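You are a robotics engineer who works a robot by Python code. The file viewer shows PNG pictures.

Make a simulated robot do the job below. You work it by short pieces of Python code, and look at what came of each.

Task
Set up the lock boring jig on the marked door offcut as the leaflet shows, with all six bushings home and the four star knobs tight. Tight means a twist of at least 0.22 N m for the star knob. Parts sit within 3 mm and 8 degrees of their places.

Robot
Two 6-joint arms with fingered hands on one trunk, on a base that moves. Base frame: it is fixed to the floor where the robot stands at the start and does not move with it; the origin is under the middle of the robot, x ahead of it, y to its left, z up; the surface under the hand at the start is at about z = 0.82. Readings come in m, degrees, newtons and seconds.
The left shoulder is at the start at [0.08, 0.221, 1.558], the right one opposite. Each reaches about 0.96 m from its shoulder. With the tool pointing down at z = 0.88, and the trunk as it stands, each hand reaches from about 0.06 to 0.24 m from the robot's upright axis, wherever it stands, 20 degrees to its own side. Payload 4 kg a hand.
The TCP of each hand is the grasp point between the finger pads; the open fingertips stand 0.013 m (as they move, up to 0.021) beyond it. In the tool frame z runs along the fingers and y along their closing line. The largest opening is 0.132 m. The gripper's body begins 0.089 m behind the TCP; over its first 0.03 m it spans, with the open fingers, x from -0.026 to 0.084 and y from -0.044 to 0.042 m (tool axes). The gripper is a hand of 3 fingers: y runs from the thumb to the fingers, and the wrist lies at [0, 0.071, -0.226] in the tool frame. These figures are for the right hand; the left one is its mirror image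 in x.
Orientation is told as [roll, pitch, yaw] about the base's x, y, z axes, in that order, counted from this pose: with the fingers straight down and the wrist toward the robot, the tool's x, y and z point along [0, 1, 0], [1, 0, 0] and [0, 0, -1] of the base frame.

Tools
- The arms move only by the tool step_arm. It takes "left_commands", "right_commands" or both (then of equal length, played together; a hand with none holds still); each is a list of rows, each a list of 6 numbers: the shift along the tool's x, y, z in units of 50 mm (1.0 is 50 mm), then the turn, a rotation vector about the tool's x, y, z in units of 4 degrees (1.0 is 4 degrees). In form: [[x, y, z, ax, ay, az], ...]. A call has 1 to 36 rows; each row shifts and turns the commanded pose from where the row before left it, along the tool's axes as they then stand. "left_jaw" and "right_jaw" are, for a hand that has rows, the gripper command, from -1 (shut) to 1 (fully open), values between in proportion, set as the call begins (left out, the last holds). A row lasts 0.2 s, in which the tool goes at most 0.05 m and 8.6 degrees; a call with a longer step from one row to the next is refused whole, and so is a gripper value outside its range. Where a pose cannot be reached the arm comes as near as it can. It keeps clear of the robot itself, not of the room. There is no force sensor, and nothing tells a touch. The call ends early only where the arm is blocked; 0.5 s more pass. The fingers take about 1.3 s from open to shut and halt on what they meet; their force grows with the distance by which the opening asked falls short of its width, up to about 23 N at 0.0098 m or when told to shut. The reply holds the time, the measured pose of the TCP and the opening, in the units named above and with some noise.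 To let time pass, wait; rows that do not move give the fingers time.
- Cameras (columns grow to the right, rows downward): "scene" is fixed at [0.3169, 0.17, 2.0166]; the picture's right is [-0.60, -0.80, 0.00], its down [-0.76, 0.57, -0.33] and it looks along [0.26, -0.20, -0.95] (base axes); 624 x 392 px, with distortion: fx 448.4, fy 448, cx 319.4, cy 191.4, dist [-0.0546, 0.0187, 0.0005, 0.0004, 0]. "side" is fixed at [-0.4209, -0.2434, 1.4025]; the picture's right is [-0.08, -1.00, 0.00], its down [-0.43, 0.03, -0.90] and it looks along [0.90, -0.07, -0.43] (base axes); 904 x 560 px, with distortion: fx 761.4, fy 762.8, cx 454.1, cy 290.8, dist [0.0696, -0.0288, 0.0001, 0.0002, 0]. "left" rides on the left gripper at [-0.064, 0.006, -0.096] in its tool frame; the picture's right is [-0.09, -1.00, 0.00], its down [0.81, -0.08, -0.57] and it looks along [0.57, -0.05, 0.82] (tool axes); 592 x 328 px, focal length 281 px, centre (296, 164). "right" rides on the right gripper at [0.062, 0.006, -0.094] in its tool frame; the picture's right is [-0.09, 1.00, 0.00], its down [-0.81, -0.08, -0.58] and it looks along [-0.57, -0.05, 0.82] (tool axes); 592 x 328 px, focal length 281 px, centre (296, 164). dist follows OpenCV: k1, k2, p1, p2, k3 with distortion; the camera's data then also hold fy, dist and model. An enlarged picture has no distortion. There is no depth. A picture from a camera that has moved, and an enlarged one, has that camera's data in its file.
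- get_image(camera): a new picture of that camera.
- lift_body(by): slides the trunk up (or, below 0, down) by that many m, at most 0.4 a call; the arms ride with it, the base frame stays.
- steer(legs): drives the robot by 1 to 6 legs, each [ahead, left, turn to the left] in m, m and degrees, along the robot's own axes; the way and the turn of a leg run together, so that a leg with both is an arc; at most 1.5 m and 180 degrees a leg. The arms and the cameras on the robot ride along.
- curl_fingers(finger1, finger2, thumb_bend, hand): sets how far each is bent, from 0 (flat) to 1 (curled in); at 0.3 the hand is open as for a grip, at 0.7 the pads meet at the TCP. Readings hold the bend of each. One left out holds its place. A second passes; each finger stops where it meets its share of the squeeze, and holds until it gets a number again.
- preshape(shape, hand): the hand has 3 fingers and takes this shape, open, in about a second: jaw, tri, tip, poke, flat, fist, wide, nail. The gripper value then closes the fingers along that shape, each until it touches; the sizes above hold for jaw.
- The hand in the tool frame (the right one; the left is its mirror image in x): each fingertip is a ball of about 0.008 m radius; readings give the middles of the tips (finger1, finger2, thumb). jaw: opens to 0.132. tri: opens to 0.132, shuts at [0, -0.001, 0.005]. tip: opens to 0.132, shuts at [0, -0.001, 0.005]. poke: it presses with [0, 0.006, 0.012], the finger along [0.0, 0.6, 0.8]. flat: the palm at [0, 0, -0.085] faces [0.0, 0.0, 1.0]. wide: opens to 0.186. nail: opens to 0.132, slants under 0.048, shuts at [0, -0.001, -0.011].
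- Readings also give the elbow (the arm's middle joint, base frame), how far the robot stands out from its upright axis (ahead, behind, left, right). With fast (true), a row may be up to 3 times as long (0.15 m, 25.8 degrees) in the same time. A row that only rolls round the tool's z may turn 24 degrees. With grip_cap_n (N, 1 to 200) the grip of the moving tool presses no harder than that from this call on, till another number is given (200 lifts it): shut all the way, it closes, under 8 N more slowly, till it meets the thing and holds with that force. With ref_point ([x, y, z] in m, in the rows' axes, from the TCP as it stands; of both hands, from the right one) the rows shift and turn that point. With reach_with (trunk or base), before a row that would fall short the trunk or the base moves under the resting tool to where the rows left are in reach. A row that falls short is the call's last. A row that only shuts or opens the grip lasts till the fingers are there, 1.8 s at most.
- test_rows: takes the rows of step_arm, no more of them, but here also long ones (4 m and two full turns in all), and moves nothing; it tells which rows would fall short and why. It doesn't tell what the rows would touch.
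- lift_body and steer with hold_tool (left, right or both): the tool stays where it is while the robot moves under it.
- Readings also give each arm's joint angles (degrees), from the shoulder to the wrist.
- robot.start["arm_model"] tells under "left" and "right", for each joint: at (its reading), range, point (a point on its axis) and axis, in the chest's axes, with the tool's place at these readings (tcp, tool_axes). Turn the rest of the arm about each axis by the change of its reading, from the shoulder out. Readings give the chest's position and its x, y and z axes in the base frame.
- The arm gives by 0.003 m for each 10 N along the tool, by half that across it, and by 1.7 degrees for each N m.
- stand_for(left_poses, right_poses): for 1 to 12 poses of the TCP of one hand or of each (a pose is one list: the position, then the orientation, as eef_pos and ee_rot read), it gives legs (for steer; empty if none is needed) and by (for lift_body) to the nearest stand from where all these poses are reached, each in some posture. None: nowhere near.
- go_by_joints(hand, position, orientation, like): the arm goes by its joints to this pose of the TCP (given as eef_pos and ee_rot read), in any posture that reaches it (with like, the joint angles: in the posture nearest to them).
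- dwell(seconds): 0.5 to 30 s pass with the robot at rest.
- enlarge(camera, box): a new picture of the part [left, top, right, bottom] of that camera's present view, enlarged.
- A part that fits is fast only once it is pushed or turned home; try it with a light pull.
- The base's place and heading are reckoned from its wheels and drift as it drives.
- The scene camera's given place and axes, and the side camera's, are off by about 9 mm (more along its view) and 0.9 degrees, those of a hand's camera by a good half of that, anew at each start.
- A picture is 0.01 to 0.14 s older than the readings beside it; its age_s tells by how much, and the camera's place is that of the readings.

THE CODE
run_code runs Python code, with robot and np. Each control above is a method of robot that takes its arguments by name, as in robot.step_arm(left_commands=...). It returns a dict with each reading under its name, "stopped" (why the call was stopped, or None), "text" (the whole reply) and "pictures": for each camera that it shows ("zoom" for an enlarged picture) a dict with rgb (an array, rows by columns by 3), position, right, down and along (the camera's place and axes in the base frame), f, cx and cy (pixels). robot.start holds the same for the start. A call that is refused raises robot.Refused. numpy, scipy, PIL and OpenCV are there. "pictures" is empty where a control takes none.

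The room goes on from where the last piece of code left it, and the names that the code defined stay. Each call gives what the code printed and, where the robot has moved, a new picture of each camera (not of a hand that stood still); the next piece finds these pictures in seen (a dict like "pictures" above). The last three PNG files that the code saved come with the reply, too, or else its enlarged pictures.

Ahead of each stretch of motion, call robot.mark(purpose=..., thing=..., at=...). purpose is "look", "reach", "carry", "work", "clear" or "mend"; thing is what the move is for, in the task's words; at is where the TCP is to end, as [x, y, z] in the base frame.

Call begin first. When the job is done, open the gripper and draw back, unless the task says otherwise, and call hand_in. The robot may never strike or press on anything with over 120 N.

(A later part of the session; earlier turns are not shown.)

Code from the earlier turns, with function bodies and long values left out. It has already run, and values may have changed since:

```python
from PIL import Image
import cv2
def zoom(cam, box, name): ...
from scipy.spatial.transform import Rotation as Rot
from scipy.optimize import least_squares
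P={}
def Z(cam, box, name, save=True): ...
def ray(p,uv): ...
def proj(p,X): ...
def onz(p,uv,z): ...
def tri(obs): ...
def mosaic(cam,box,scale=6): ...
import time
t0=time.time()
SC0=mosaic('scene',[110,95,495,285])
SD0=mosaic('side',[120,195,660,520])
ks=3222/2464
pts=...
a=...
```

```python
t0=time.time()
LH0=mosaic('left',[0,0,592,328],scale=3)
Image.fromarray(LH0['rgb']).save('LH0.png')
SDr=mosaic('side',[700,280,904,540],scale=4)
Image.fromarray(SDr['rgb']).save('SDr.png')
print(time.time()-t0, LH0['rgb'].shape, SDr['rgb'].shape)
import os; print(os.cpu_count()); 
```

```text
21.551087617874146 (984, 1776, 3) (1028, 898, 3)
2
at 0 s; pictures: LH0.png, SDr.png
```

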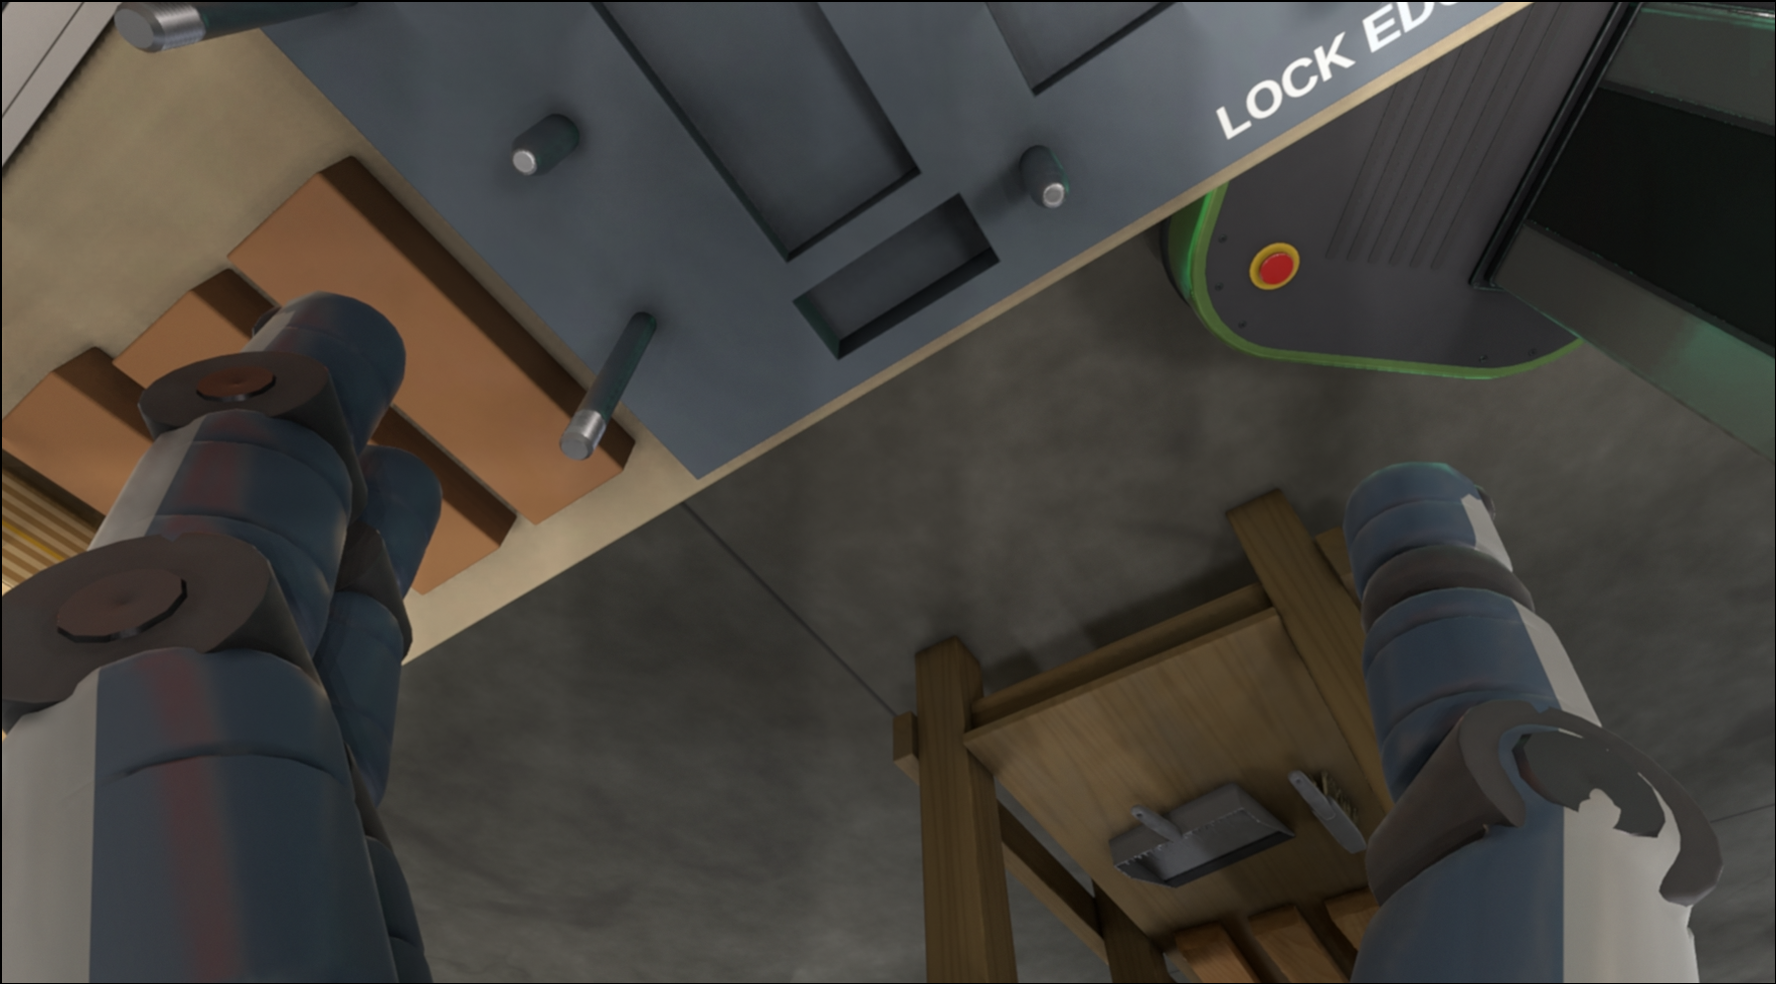

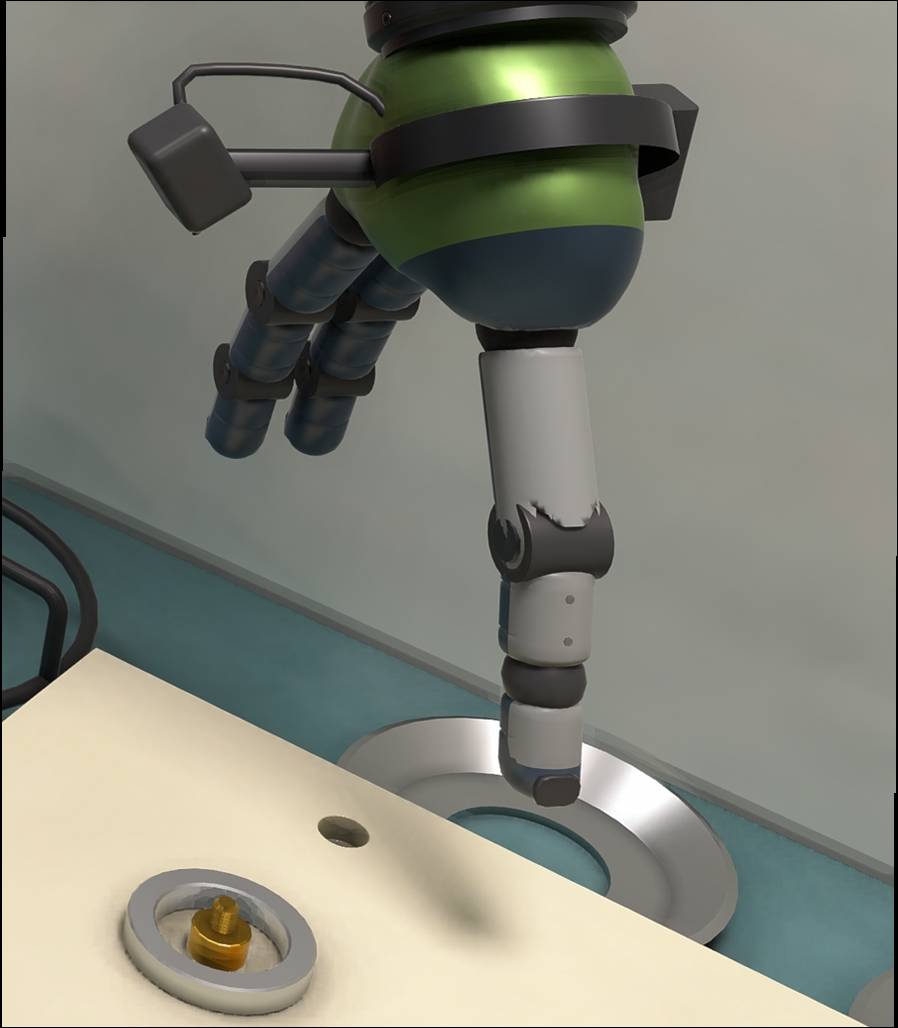

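View /workdir/runs/start0/LH0.png

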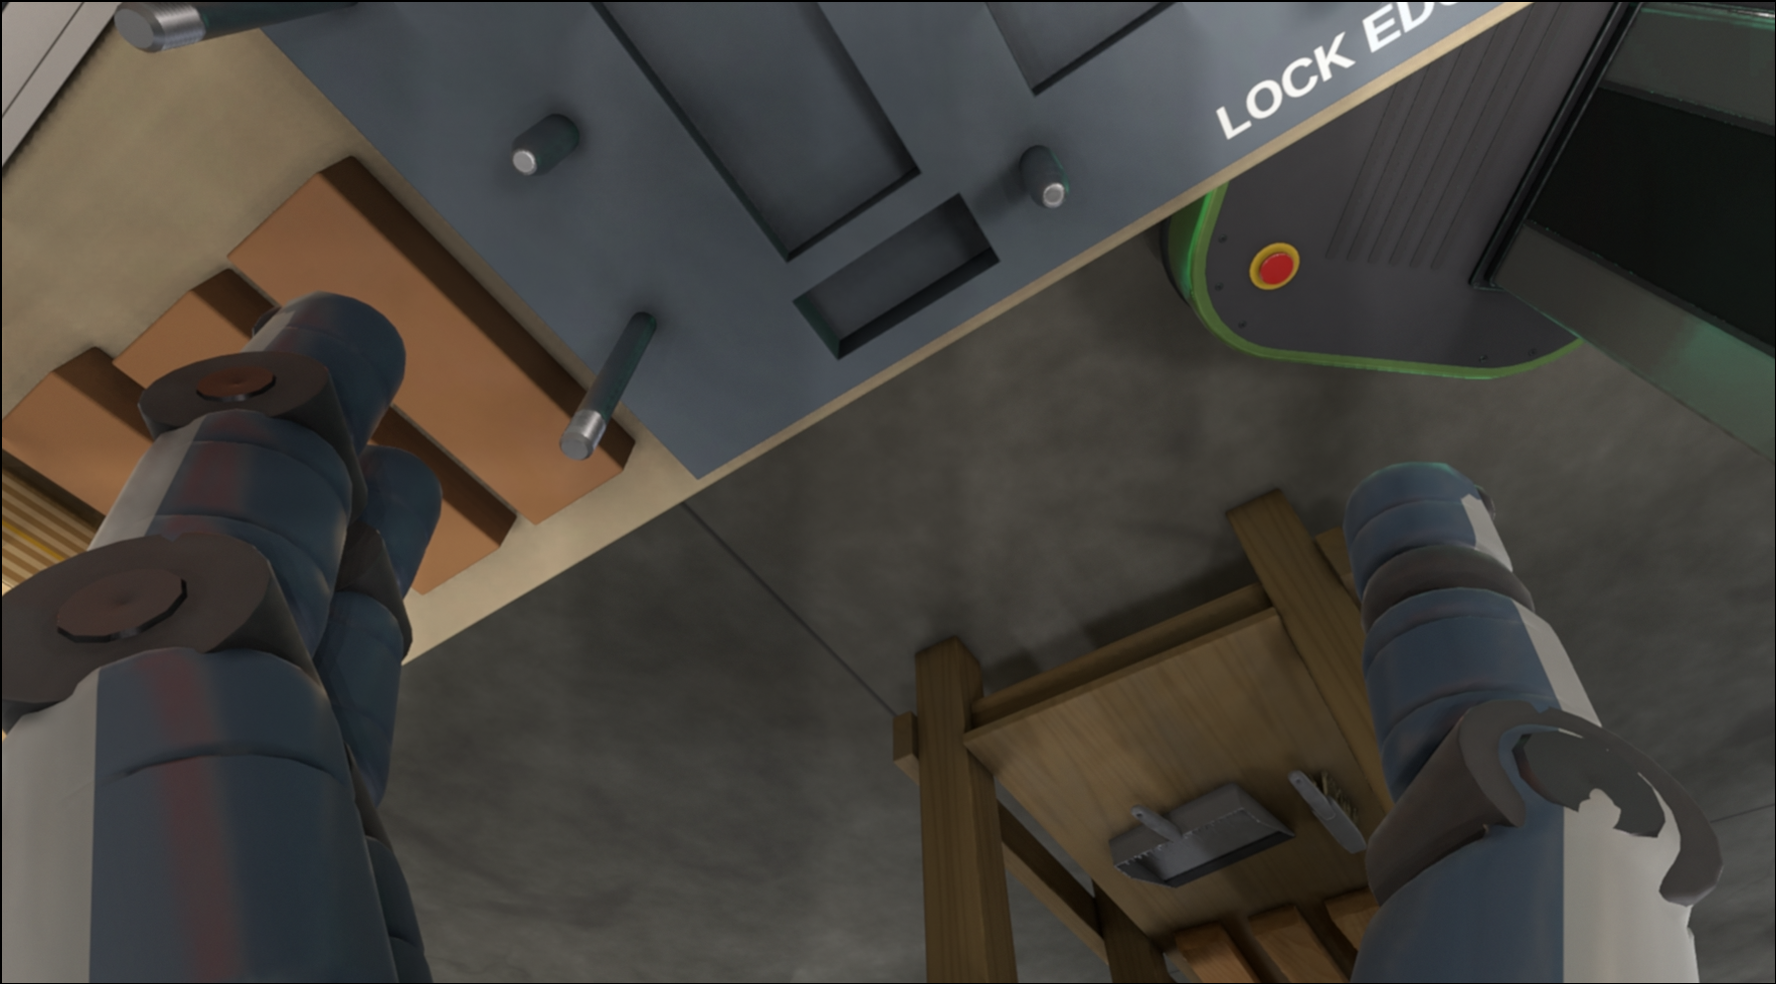

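```python
R0=np.array([[0,1,0],[1,0,0],[0,0,-1.]]).T
def rpy2R(rpy): return Rot.from_euler('xyz',rpy,degrees=True).as_matrix()@R0
def R2rpy(R): return Rot.from_matrix(R@R0.T).as_euler('xyz',degrees=True)
st=robot.start
for h in ['left','right']:
    R=rpy2R(st[h+'_ee_rot']); p=st['pictures'][h]
    print(h, R.T@(p['position']-np.array(st[h+'_eef_pos'])), R.T@p['right'],R.T@p['down'],R.T@p['along'])
def corr(p,d):
    # d: shift (world) and rotation vector (world)
    q=dict(p); Rr=Rot.from_rotvec(d[3:6]).as_matrix()
    q['position']=p['position']+d[:3]
    for k in ['right','down','along']: q[k]=Rr@p[k]
    return q
obs=[]
for n,(a,b) in pts.items():
    obs.append(('sc',n,np.array(a,float))); obs.append(('sd',n,np.array(b)*ks))
for n,b in dict(stBL=(915,352),pinL=(827,523),pinF1=(797,707),p1FL=(723,686),p2FL=(861,779),slFL=(622,714),slBL=(687,690),slBR=(781,756),slFR=(719,781),p1BL=(1029,569),p1BR=(1108,613),p2FR=(947,836),bBL=(978,477)).items(): obs.append(('sd',n,np.array(b)*ks))
for n,b in dict(stBL=(138,28),pinL=(524,161),stFL=(578,445),pinF1=(1053,194),bFL=(698,479),p1FL=(788,262),p1FR=(921,172),p2FL=(1035,97),slBL=(793,301),slBR=(959,193),slFR=(1000,261),slFL=(839,360),c3BL=(228,257),c3BR=(319,173),c3FL=(537,524),c3FR=(622,470),c2FL=(424,594),c2FR=(499,547)).items(): obs.append(('lh',n,np.array(b,float)))
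obs.append(('sc','p2FR',np.array([1522,788.])))
def grp(n):
    if n in('bFR','bBR','bFL','bBL') or n[:2] in('p1','p2','p3','sl'): return 'base'
    if n[:2]=='st': return 'stud'
    if n[:3]=='pin': return 'pin'
    if n[:2]=='bl': return 'bl'
    if n in('mb','lb','tFR'): return n
    return n[0]
names=sorted({o[1] for o in obs}); groups=sorted({grp(n) for n in names})
z0=dict(base=.825,stud=.897,pin=.855,bl=.864,mb=.829,lb=.82,tFR=.8,o=.822,S=.847,b=.82,k=.822,w=.852,c=.823)
IM={'sc':SC0,'sd':SD0,'lh':LH0}
X0={}
for c,n,uv in obs:
    if n not in X0: X0[n]=onz(IM[c],uv,z0[grp(n)])[:2]
tipL=[np.array(st['left_eef_pos'])+rpy2R(st['left_ee_rot'])@np.array(t) for t in st['left_fingertips']]
tipR=[np.array(st['right_eef_pos'])+rpy2R(st['right_ee_rot'])@np.array(t) for t in st['right_fingertips']]
print(proj(SD0,tipL)/ks, proj(SDr,tipR), proj(LH0,tipL))
def unpack(x):
    cams={'sc':corr(SC0,x[0:6]),'sd':corr(SD0,x[6:12]),'lh':corr(LH0,x[12:18]),'sdr':corr(SDr,x[6:12])}
    zz=dict(zip(groups,x[18:18+len(groups)])); xy=x[18+len(groups):].reshape(-1,2)
    return cams,{n:np.r_[xy[i],zz[grp(n)]] for i,n in enumerate(names)}
def res(x):
    cams,X=unpack(x); r=[]
    for c,n,uv in obs: r+=list((proj(cams[c],X[n])-uv)/(1.5 if c!='sd' else 2))
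    r+=list(x[0:3]/0.006)+list(x[3:6]/0.01)+list(x[6:9]/0.006)+list(x[9:12]/0.01)+list(x[12:15]/0.003)+list(x[15:18]/0.006)
    r+=list((proj(cams['sd'],tipL[2])-np.array([709,437])*ks)/6)+list((proj(cams['sd'],tipL[0])-np.array([811,238])*ks)/6)
    r+=list((proj(cams['sdr'],tipR)-np.array([[236,432],[314,428],[537,772]])).ravel()/5)
    r+=list((proj(cams['lh'],[tipL[0],tipL[2]])-np.array([[335,360],[1412,528]])).ravel()/12)
    return np.array(r)
x0=np.r_[np.zeros(18),[z0[g] for g in groups],np.concatenate([X0[n] for n in names])]
s=least_squares(res,x0,loss='soft_l1',x_scale=0.001)
cams,XW=unpack(s.x)
print(s.x[:18].reshape(3,6), np.sqrt(np.mean(s.fun**2)), s.fun[-32:])
print(dict(zip(groups,s.x[18:18+len(groups)].round(4))))
U=XW['bFR']-XW['bFL']; U/=np.linalg.norm(U); V=np.cross([0,0,1],U)
C=(XW['bFL']+XW['bBR'])/2; print(U,V,C,np.degrees(np.arctan2(U[1],U[0])))
for n in names: print(n,(np.array([(XW[n]-C)@U,(XW[n]-C)@V,XW[n][2]-C[2]])*1000).round(1),end=' | ')
```

```text
left [-0.0614  0.0068 -0.0952] [-0.0928 -0.9957 -0.0011] [ 0.815  -0.0753 -0.5746] [ 0.5719 -0.0542  0.8185]
right [ 0.0612  0.0062 -0.0946] [-0.0936  0.9956 -0.0017] [-0.8136 -0.0775 -0.5762] [-0.5738 -0.0526  0.8173]
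[[771.2396 233.3505]
 [694.7243 237.4068]
 [665.5645 430.3514]] [[183.9154 421.7844]
 [263.6721 419.6408]
 [484.5032 750.0441]] [[ 316.5736  316.0875]
 [ 372.9789  473.095 ]
 [1414.1097  488.7443]]
[[-0.0002 -0.0078 -0.0016 -0.0138  0.0016 -0.0097]
 [ 0.004   0.0078 -0.001  -0.0014 -0.0014  0.0056]
 [ 0.0017 -0.0049 -0.001   0.0056 -0.0005  0.0033]] 0.4229053667303419 [-0.0327 -1.3075 -0.2599 -1.3766  0.1623 -0.9701  0.6715  1.3049 -0.1744 -0.1387 -0.1366  0.5583  0.5661 -1.6337 -0.3305  0.9346 -0.0761  0.5421 -0.2245
 -0.5719  0.0863 -0.1959 -0.8775  0.4804 -0.4178  0.9133  0.6181 -0.9937  0.0672 -0.9045  0.0162 -0.8472]
{'S': np.float64(0.8675), 'b': np.float64(0.8398), 'base': np.float64(0.8443), 'bl': np.float64(0.8845), 'c': np.float64(0.8393), 'k': np.float64(0.8419), 'lb': np.float64(0.8409), 'mb': np.float64(0.8492), 'o': np.float64(0.8426), 'pin': np.float64(0.8726), 'stud': np.float64(0.9136), 'tFR': np.float64(0.8195), 'w': np.float64(0.8668)}
[-0.7775 -0.6288  0.    ] [ 0.6288 -0.7775  0.    ] [ 0.5456 -0.156   0.8443] -141.03503159968002
S1 [211.4 108.4  23.2] | S2 [196.8 165.   23.2] | S3 [207.1 214.6  23.2] | S4 [204.2 256.   23.2] | b1 [215.7 -73.   -4.5] | b2 [210.3 -33.8  -4.5] | b3 [215.2  23.4  -4.5] | b4 [208.2  63.6  -4.5] | bBL [-174.9   97.9    0. ] | bBR [174.8  96.9   0. ] | bFL [-174.8  -96.9    0. ] | bFR [175.6 -96.9   0. ] | blBL [237.3 273.3  40.3] | blBR [292.1 269.   40.3] | blFL [235.2 253.1  40.3] | blFR [291.  248.   40.3] | c1BL [-365.7   46.    -4.9] | c1BR [-320.8   46.1   -4.9] | c1FL [-364.1  -73.7   -4.9] | c1FR [-320.1  -73.9   -4.9] | c2FL [-302.1  -82.    -4.9] | c2FR [-258.3  -82.1   -4.9] | c3BL [-240.6   37.5   -4.9] | c3BR [-197.1   37.5   -4.9] | c3FL [-240.   -82.    -4.9] | c3FR [-196.4  -81.6   -4.9] | k1 [270.1 -80.4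  -2.4] | k2 [270.  -25.4  -2.4] | k3 [261.3  29.5  -2.4] | k4 [270.1  84.5  -2.4] | lb [269.5 200.4  -3.4] | mb [269.6 139.3   4.9] | oBL [-183.8  263.9   -1.6] | oBR [149.9 273.1  -1.6] | oFR [154.3 133.3  -1.6] | ohBL [-166.6  246.6   -1.6] | ohBR [133.6 254.8  -1.6] | ohFR [136.7 150.6  -1.6] | osBL [-16.3 239.5  -1.6] | osBR [ 84.  242.2  -1.6] | osFL [-13.6 149.6  -1.6] | osFR [ 86.5 152.1  -1.6] | p1BL [-102.6   68.3    0. ] | p1BR [-58.   68.8   0. ] | p1FL [-102.7  -53.2    0. ] | p1FR [-57.3 -53.1   0. ] | p2BL [-23.   68.4   0. ] | p2BR [22.6 68.6  0. ] | p2FL [-22.6 -53.4   0. ] | p2FR [ 23.2 -52.9   0. ] | p3BL [77.2 68.3  0. ] | p3BR [122.7  68.6   0. ] | p3FL [ 77.5 -53.1   0. ] | p3FR [123.3 -53.2   0. ] | pinB2 [60.  83.1 28.3] | pinF1 [-30.1 -68.5  28.3] | pinF2 [ 60.2 -68.8  28.3] | pinL [-131.3    7.7   28.3] | pinR [131.    7.2  28.3] | slBL [-108.6  -63.4    0. ] | slBR [-51.5 -63.7   0. ] | slFL [-108.6  -86.8    0. ] | slFR [-51.4 -86.4   0. ] | stBL [-150.9   59.8   69.3] | stBR [149.8  59.8  69.3] | stFL [-149.9  -44.6   69.3] | stFR [150.1 -44.3  69.3] | tFR [ 304.8 -112.4  -24.8] | wBL [-635.2   48.7   22.6] | wBR [-384.9   48.3   22.6] | wFR [-385.3  -91.3   22.6] | wsBL [-514.3   24.7   22.6] | wsBR [-405.8   24.3   22.6] | wsFL [-514.7  -74.3   22.6] | wsFR [-405.7  -74.4   22.6] |
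at 0 s; pictures: none, as the robot has not moved
```

```python
for i in range(4):
    r=robot.get_image(camera='left'); p=r['pictures']['left']
    print([k for k in r.keys()], p['position'], p['along'], r.get('left_eef_pos'), r.get('left_ee_rot'))
print(r['text'])
AM=robot.start['arm_model']
JI=[0,1,3,4,5,6]
def rotm(a,t):
    K=np.array([[0,-a[2],a[1]],[a[2],0,-a[0]],[-a[1],a[0],0]]); return np.eye(3)+np.sin(t)*K+(1-np.cos(t))*K@K
ARM={}
for h in AM:
    m=AM[h]; ax=np.array(m['axis'])[JI]; ax/=np.linalg.norm(ax,axis=1,keepdims=True)
    ARM[h]=dict(at=np.array(m['at'])[JI],lo=np.array(m['range'])[JI,0],hi=np.array(m['range'])[JI,1],pt=np.array(m['point'])[JI],ax=ax,tcp=np.array(m['tcp']),R=np.array(m['tool_axes']).T)
def fk(h,q,full=False):
    a=ARM[h]; R=np.eye(3); t=np.zeros(3); P_=[];A_=[]
    for i in range(6):
        P_.append(R@a['pt'][i]+t); A_.append(R@a['ax'][i])
        Ri=rotm(a['ax'][i],np.radians(q[i]-a['at'][i])); ti=a['pt'][i]-Ri@a['pt'][i]
        t=R@ti+t; R=R@Ri
    if full: return R@a['tcp']+t,R@a['R'],np.array(P_),np.array(A_)
    return R@a['tcp']+t,R@a['R']
for h in ARM:
    p,R,P_,A_=fk(h,np.zeros(6),True); print(h,p,'\n',R,'\n',P_,'\n',A_)
    p,R,P_,A_=fk(h,ARM[h]['at'],True); print((P_-p)@R, A_@R)
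```

```text
['stopped', 'text', 'taken', 'pictures'] [ 0.5699 -0.1347  1.082 ] [-0.0542  0.5733 -0.8175] None None
['stopped', 'text', 'taken', 'pictures'] [ 0.5699 -0.1347  1.082 ] [-0.0542  0.5733 -0.8175] None None
['stopped', 'text', 'taken', 'pictures'] [ 0.5699 -0.1347  1.082 ] [-0.0542  0.5733 -0.8175] None None
['stopped', 'text', 'taken', 'pictures'] [ 0.5699 -0.1347  1.082 ] [-0.0542  0.5733 -0.8175] None None
taken
left [ 0.1693  0.2219 -0.9352] 
 [[ 0.      0.7646  0.6445]
 [ 1.      0.0011 -0.0014]
 [-0.0018  0.6445 -0.7646]] 
 [[ 0.0761  0.2237  0.1035]
 [ 0.0763  0.2236 -0.0001]
 [ 0.1151  0.2229 -0.375 ]
 [ 0.0774  0.2227 -0.4845]
 [ 0.078   0.2223 -0.7171]
 [ 0.0781  0.2222 -0.7871]] 
 [[-0.0023  0.0018  1.    ]
 [ 0.0001 -1.      0.0018]
 [ 0.0001 -1.      0.0018]
 [-0.0023  0.0018  1.    ]
 [-0.     -1.      0.0018]
 [-0.0022  0.0018  1.    ]]
[[ 0.2908 -0.4796 -0.675 ]
 [ 0.2909 -0.4798 -0.5714]
 [ 0.1515 -0.2158 -0.3414]
 [ 0.1057 -0.1294 -0.2792]
 [ 0.      0.0707 -0.2256]
 [ 0.      0.0257 -0.172 ]] [[-0.0005  0.0014 -1.    ]
 [-0.8842 -0.4672 -0.0002]
 [-0.8842 -0.4672 -0.0002]
 [ 0.4546 -0.8604 -0.2303]
 [-0.8713 -0.3759 -0.3155]
 [ 0.      0.6428 -0.766 ]]
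right [ 0.1692 -0.2197 -0.9343] 
 [[-0.      0.7645  0.6446]
 [ 1.      0.0011 -0.0013]
 [-0.0016  0.6446 -0.7645]] 
 [[ 0.0761 -0.2179  0.1043]
 [ 0.0763 -0.2181  0.0007]
 [ 0.1152 -0.2187 -0.3742]
 [ 0.0774 -0.2189 -0.4837]
 [ 0.0779 -0.2193 -0.7163]
 [ 0.0781 -0.2195 -0.7863]] 
 [[ 0.0023 -0.0018 -1.    ]
 [ 0.     -1.      0.0017]
 [ 0.     -1.      0.0017]
 [ 0.0023 -0.0018 -1.    ]
 [ 0.0001 -1.      0.0017]
 [ 0.0024 -0.0017 -1.    ]]
[[ 0.4015 -0.1317 -0.7194]
 [ 0.4016 -0.1319 -0.6158]
 [ 0.3061 -0.0839 -0.2544]
 [ 0.2074 -0.0341 -0.2193]
 [-0.0001  0.0707 -0.2255]
 [-0.      0.0257 -0.172 ]] [[ 0.0007 -0.0014  1.    ]
 [-0.451  -0.8925 -0.0009]
 [-0.451  -0.8925 -0.0009]
 [-0.8922  0.4508 -0.0268]
 [-0.3452 -0.7189 -0.6033]
 [-0.     -0.6428  0.7661]]
at 0 s; pictures: none, as the robot has not moved
```

```python
def Rz(t): c,s=np.cos(t),np.sin(t); return np.array([[c,-s,0],[s,c,0],[0,0,1.]])
def Ry(t): c,s=np.cos(t),np.sin(t); return np.array([[c,0,s],[0,1,0],[-s,0,c]])
def Rx(t): c,s=np.cos(t),np.sin(t); return np.array([[1,0,0],[0,c,-s],[0,s,c]])
RT0=np.array([[0,.7660,.6428],[1,0,0],[0,.6428,-.7660]]); WR=np.array([0,0.0707,-0.2256])
L1=np.hypot(.038,.375); L2=np.hypot(.038,.342); A1=np.arctan2(.038,.375); A2=np.arctan2(-.038,.342)
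LO=np.array([-107,-66,2,-164,-115,-172.]); HI=np.array([107,124,147,164,115,172.])
def ik(h,p,R,base):
    # base: x,y,heading(deg),chest z ; returns list of (q,margin,elbow,wrist)
    s=1 if h=='left' else -1
    Rb=Rz(np.radians(base[2])); o=np.array([base[0],base[1],base[3]])
    wW=p+R@WR
    w=Rb.T@(wW-o)-np.array([0.0763,s*0.221,0]); Rl=Rb.T@R
    a=np.arctan2(w[1],w[0]); rr=np.hypot(w[0],w[1]); d=np.hypot(rr,w[2])
    if d>L1+L2-1e-6: return []
    e=np.arccos((d*d-L1*L1-L2*L2)/(2*L1*L2)); g=np.arctan2(rr,-w[2])-np.arctan2(L2*np.sin(e),L1+L2*np.cos(e))
    q2=g-A1; q3=e+A1-A2
    R3=Rz(a)@Ry(-(q2+q3)); M=R3.T@Rl@RT0.T
    el=o+Rb@(np.array([0.0763,s*0.221,0])+Rz(a)@np.array([L1*np.sin(g),0,-L1*np.cos(g)]))
    out=[]
    b=np.arccos(np.clip(M[2,2],-1,1))
    for sg in (1,-1):
        q4=np.arctan2(sg*M[1,2],sg*M[0,2]); q6=np.arctan2(sg*M[2,1],-sg*M[2,0])
        q=np.degrees([s*a,q2,q3,s*q4,-sg*b,s*q6])
        out.append((q,min((q-LO).min(),(HI-q).min()),el,wW))
    return out
for h in ['left','right']:
    print(ik(h,np.array(st[h+'_eef_pos']),rpy2R(st[h+'_ee_rot']),[0.0035,-0.0026,0,1.5574])[0])
for cz in [1.585,1.5,1.4,1.3]:
  for z in [0.84,0.92]:
    print('chest',cz,'z',z)
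    for yaw in [0,30,60,90,120,150,180]:
        ok=[d for d in np.arange(0.1,0.9,0.01) if (lambda S: S and S[0][1]>1 and S[0][0][2]>22)(ik('left',np.array([0.0763+d,0.221,z]),rpy2R([0,0,yaw]),[0,0,0,cz]))]
        seg=np.split(np.array(ok),np.where(np.diff(ok)>0.015)[0]+1) if ok else []
        print('  ',yaw,[(round(a[0],2),round(a[-1],2)) for a in seg].__repr__().replace('np.float64',''),end='')
    print()
```

```text
(array([ -27.784 ,   48.2262,   27.0957,   18.6308, -110.8941,   28.8914]), np.float64(4.1059306616712234), array([0.3496, 0.0762, 1.3359]), array([ 0.6338, -0.0735,  1.2125]))
(array([  62.9014,   10.9328,   80.1991,  -37.0452, -108.0387,  -69.3946]), np.float64(6.961251441914243), array([ 0.1292, -0.3201,  1.1964]), array([ 0.2853, -0.6252,  1.1652]))
chest 1.585 z 0.84
   0 [((0.1), (0.42))]   30 [((0.1), (0.43))]   60 [((0.1), (0.45))]   90 [((0.1), (0.49))]   120 [((0.1), (0.52))]   150 [((0.1), (0.55))]   180 []
chest 1.585 z 0.92
   0 [((0.47), (0.49))]   30 [((0.45), (0.5))]   60 [((0.1), (0.52))]   90 [((0.1), (0.56))]   120 [((0.1), (0.6))]   150 [((0.1), (0.62))]   180 []
chest 1.5 z 0.84
   0 [((0.48), (0.5))]   30 [((0.46), (0.5))]   60 [((0.1), (0.53))]   90 [((0.1), (0.56))]   120 [((0.1), (0.6))]   150 [((0.1), (0.63))]   180 []
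chest 1.5 z 0.92
   0 []   30 [((0.55), (0.56))]   60 [((0.5), (0.58))]   90 [((0.1), (0.62))]   120 [((0.1), (0.65))]   150 [((0.1), (0.68))]   180 []
chest 1.4 z 0.84
   0 []   30 [((0.57), (0.57))]   60 [((0.53), (0.59))]   90 [((0.1), (0.63))]   120 [((0.1), (0.66))]   150 [((0.1), (0.69))]   180 []
chest 1.4 z 0.92
   0 []   30 []   60 [((0.61), (0.63))]   90 [((0.44), (0.66))]   120 [((0.15), (0.7))]   150 [((0.19), (0.73))]   180 []
chest 1.3 z 0.84
   0 []   30 []   60 [((0.62), (0.64))]   90 [((0.48), (0.67))]   120 [((0.19), (0.71))]   150 [((0.22), (0.73))]   180 []
chest 1.3 z 0.92
   0 []   30 []   60 [((0.66), (0.66))]   90 [((0.59), (0.69))]   120 [((0.35), (0.73))]   150 [((0.3), (0.76))]   180 []
at 0 s; pictures: none, as the robot has not moved
```

```python
SCw=mosaic('scene',[0,0,624,392],scale=2.5)
SDw=mosaic('side',[0,0,904,560],scale=1.5)
Image.fromarray(SCw['rgb']).save('SCw.png'); Image.fromarray(SDw['rgb']).save('SDw.png')
print(SCw['rgb'].shape,SDw['rgb'].shape)
```

```text
(1011, 1614, 3) (829, 1328, 3)
at 0 s; pictures: SCw.png, SDw.png
```

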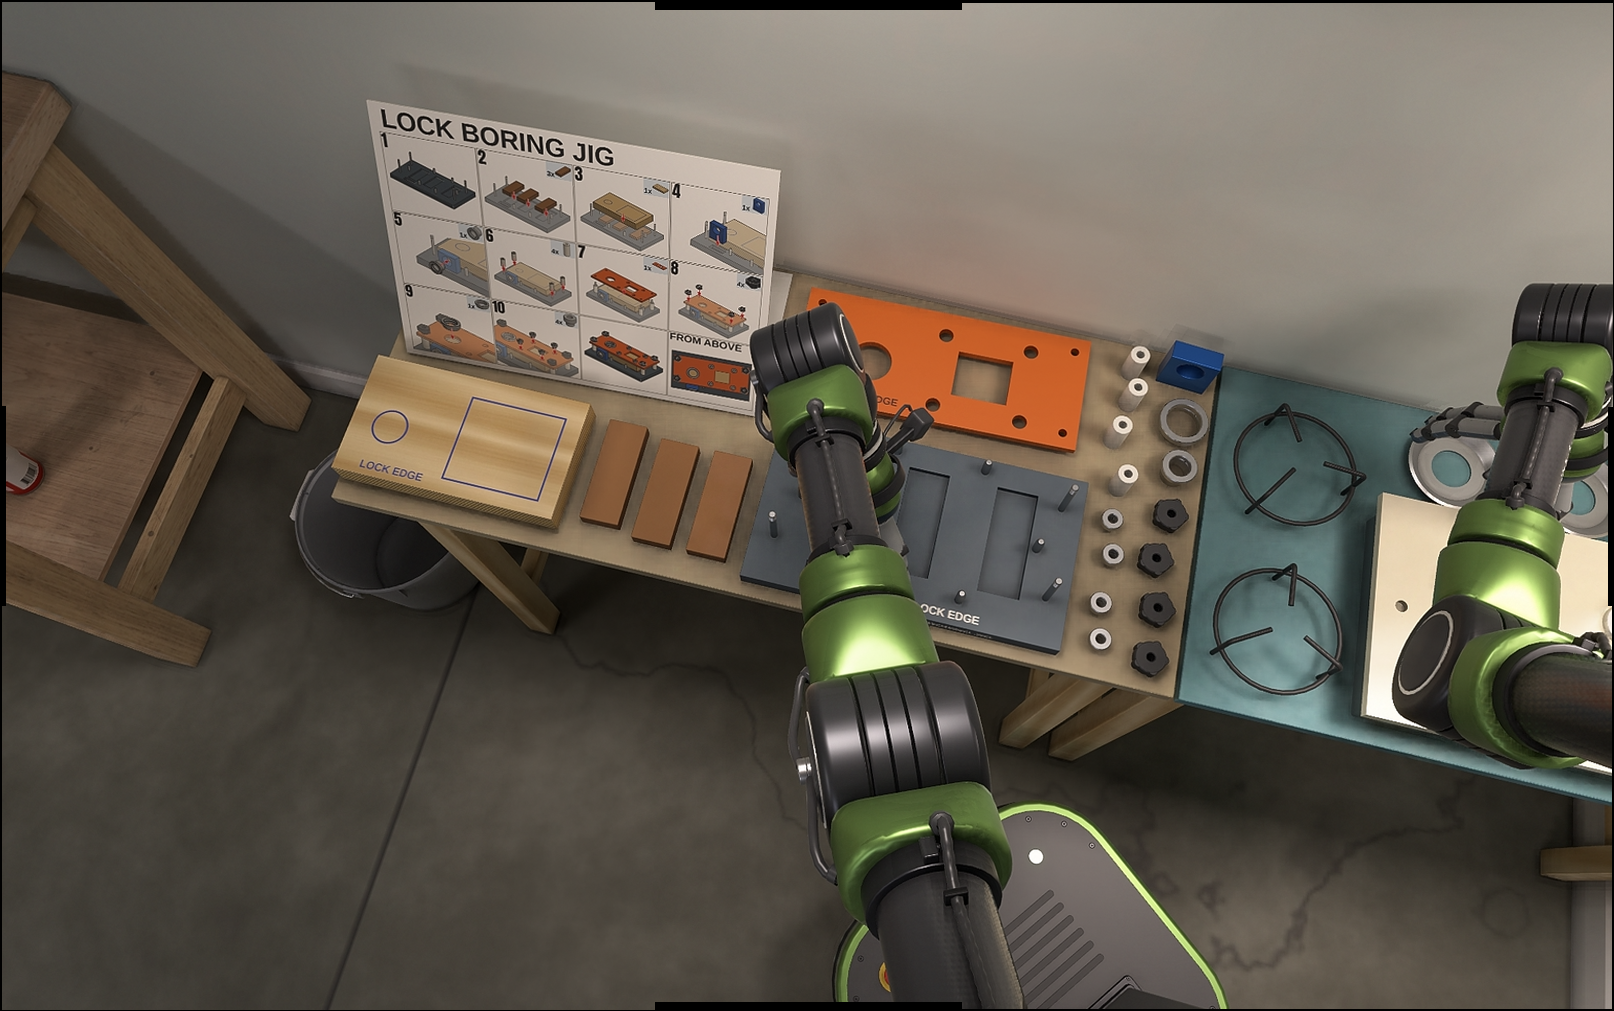

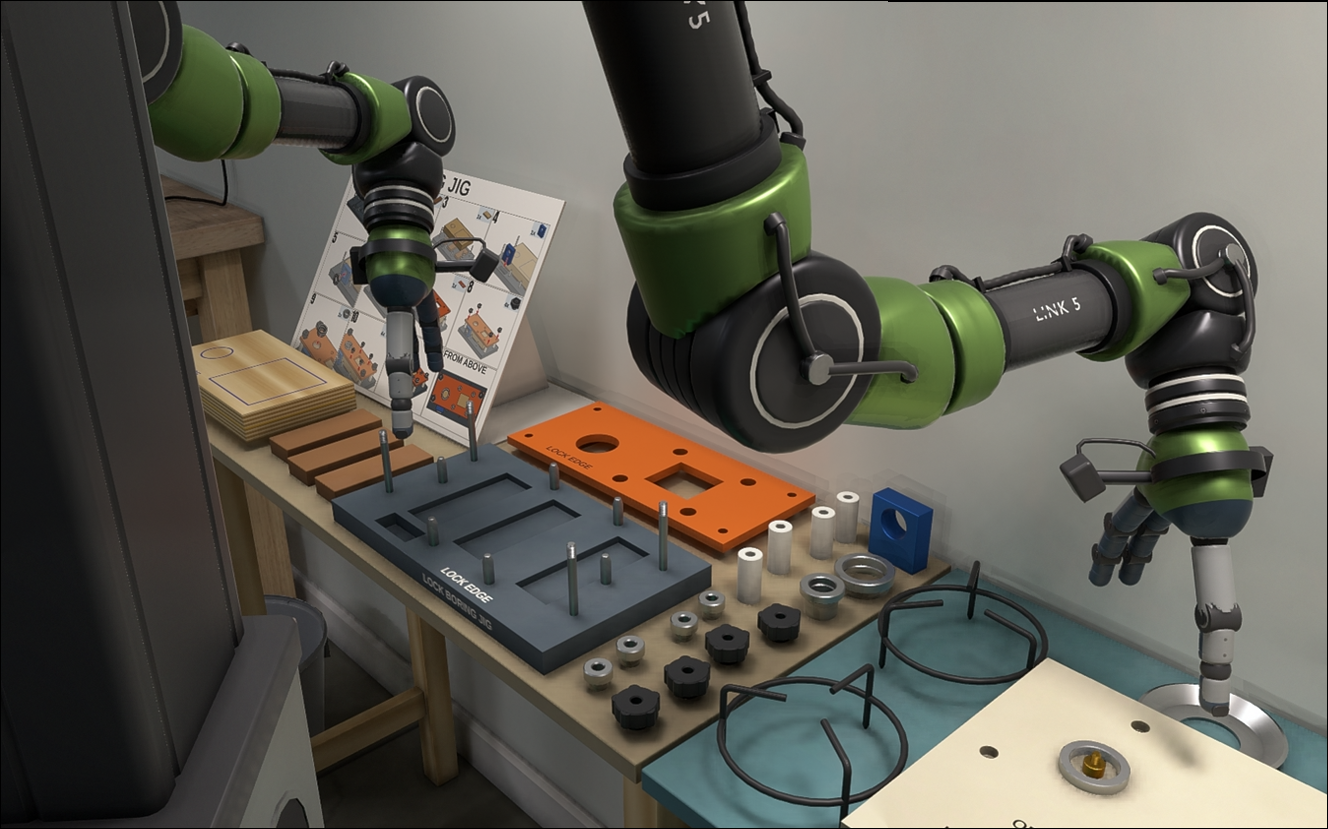

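```python
dsc,dsd,dlh=s.x[0:6],s.x[6:12],s.x[12:18]
RJ=np.array([U,V,[0,0,1]]).T
def w2j(X): return (np.asarray(X)-C)@RJ
def j2w(X): return np.asarray(X)@RJ.T+C
scw=corr(SCw,dsc); sdw=corr(SDw,dsd); sc=cams['sc']; sd=cams['sd']; lh=cams['lh']
mm=lambda X:(np.asarray(X)*1000).round(1)
for n,uv in dict(legL=(553,633),legL2=(530,622),legR=(1020,748),legR2=(1000,742),leg3=(1070,760),other1=(195,667),other2=(298,431),leg4=(1540,880)).items(): print(n,mm(w2j(onz(scw,uv,0))))
for n,uv in dict(a=(1040,803),b=(1090,828),c=(1215,972),d=(835,980),e=(860,922),f=(1130,977)).items(): print('base',n,onz(scw,uv,0.28),onz(scw,uv,0.2))
print('estop',tri([(scw,(888,975)),(lh,(1275,268))]),'col',tri([(scw,(1130,977)),(lh,(1470,287))]))
zt=0.8195
print('bench BR',mm(w2j(onz(sd,np.array([2388,852])*ks,zt))),'wall line',mm(w2j(onz(sd,np.array([[2324,818],[2110,718],[1160,287]])*ks,zt))))
print('bench FL',mm(w2j(onz(sc,(90,592),zt))))
print('leaflet bottom',mm(w2j(onz(sc,[(271,247),(1104,396)],zt))),'top R',mm(w2j(tri([(scw,(780,170)),(sdw,(565,201))])[0])))
def vert(p,X,uv):
    # height of the point on the vertical through X that is seen at uv
    zs=np.linspace(0.78,0.95,3401); Q=np.c_[np.full_like(zs,X[0]),np.full_like(zs,X[1]),zs]
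    d=np.linalg.norm(proj(p,Q)-uv,axis=1); return round((zs[d.argmin()]-C[2])*1000,1),round(d.min(),1)
for n,uv in dict(bFR=(1142,1190),bBR=(1654,918),wFR=(234,473),wBR=(570,372),oFR=(1691,816),c2FR=(421,612),c1FL=(308,506),blBR=(2313,858),blFR=(2268,883),blFL=(2133,809),p2BL=(1172,669),p3BL=(1369,782),slBL=(690,722)).items(): print(n,vert(sd,XW[n],np.array(uv)*ks))
def crop(p,box,name,scale=1,marks=None):
    x0,y0,x1,y1=[int(v) for v in box]; im=p['rgb'][y0:y1,x0:x1]
    im=cv2.resize(im,None,fx=scale,fy=scale,interpolation=cv2.INTER_CUBIC).copy()
    if marks is not None:
        for m in np.atleast_2d(marks):
            c=((m-[x0,y0])*scale); cv2.circle(im,(int(c[0]*16-8),int(c[1]*16-8)),16,(255,0,0),-1,cv2.LINE_AA,4)
    Image.fromarray(im).save(name); return im
crop(SD0,(2400,760,3160,1400),'a.png',2); crop(SD0,(1600,1180,2560,1840),'b.png',2); crop(SD0,(760,520,1500,1100),'c.png',2);
```

```text
legL [-587.8  -71.3 -844.3]
legL2 [-634.9  -61.8 -844.3]
legR [ 277.4  -73.9 -844.3]
legR2 [ 241.1  -71.9 -844.3]
leg3 [ 367.   -73.6 -844.3]
other1 [-1191.5  -281.9  -844.3]
other2 [-1189.8   191.   -844.3]
leg4 [1184.3  -83.1 -844.3]
base a [ 0.2084 -0.1834  0.28  ] [ 0.2034 -0.1993  0.2   ]
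base b [ 0.1358 -0.2189  0.28  ] [ 0.1275 -0.2364  0.2   ]
base c [-0.121  -0.2284  0.28  ] [-0.1412 -0.2464  0.2   ]
base d [0.2026 0.2095 0.28  ] [0.1974 0.2117 0.2   ]
base e [0.2417 0.1336 0.28  ] [0.2382 0.1323 0.2   ]
base f [-0.0514 -0.1271  0.28  ] [-0.0684 -0.1405  0.2   ]
estop (array([0.1541, 0.1393, 0.2491]), [0.0076711682298181575, 0.007671168229818108]) col (array([ 0.0663, -0.0151,  0.5201]), [0.09490604379845888, 0.0949060437984589])
bench BR [303.7 292.5 -24.8] wall line [[ 278.2  294.8  -24.8]
 [ 191.9  295.7  -24.8]
 [-319.6  292.3  -24.8]]
bench FL [-648.  -111.6  -24.8]
leaflet bottom [[-629.6   77.8  -24.8]
 [-212.4   98.3  -24.8]] top R [-212.   246.3  241.7]
bFR (np.float64(-23.3), np.float64(2.4))
bBR (np.float64(-23.7), np.float64(0.7))
wFR (np.float64(-10.6), np.float64(1.5))
wBR (np.float64(-11.7), np.float64(0.0))
oFR (np.float64(-12.1), np.float64(1.4))
c2FR (np.float64(-22.9), np.float64(1.9))
c1FL (np.float64(-22.4), np.float64(0.3))
blBR (np.float64(-22.2), np.float64(0.4))
blFR (np.float64(-22.8), np.float64(2.5))
blFL (np.float64(-23.3), np.float64(2.0))
p2BL (np.float64(-7.3), np.float64(0.3))
p3BL (np.float64(-7.1), np.float64(0.2))
slBL (np.float64(-11.9), np.float64(0.1))
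at 0 s; pictures: a.png, b.png, c.png
```

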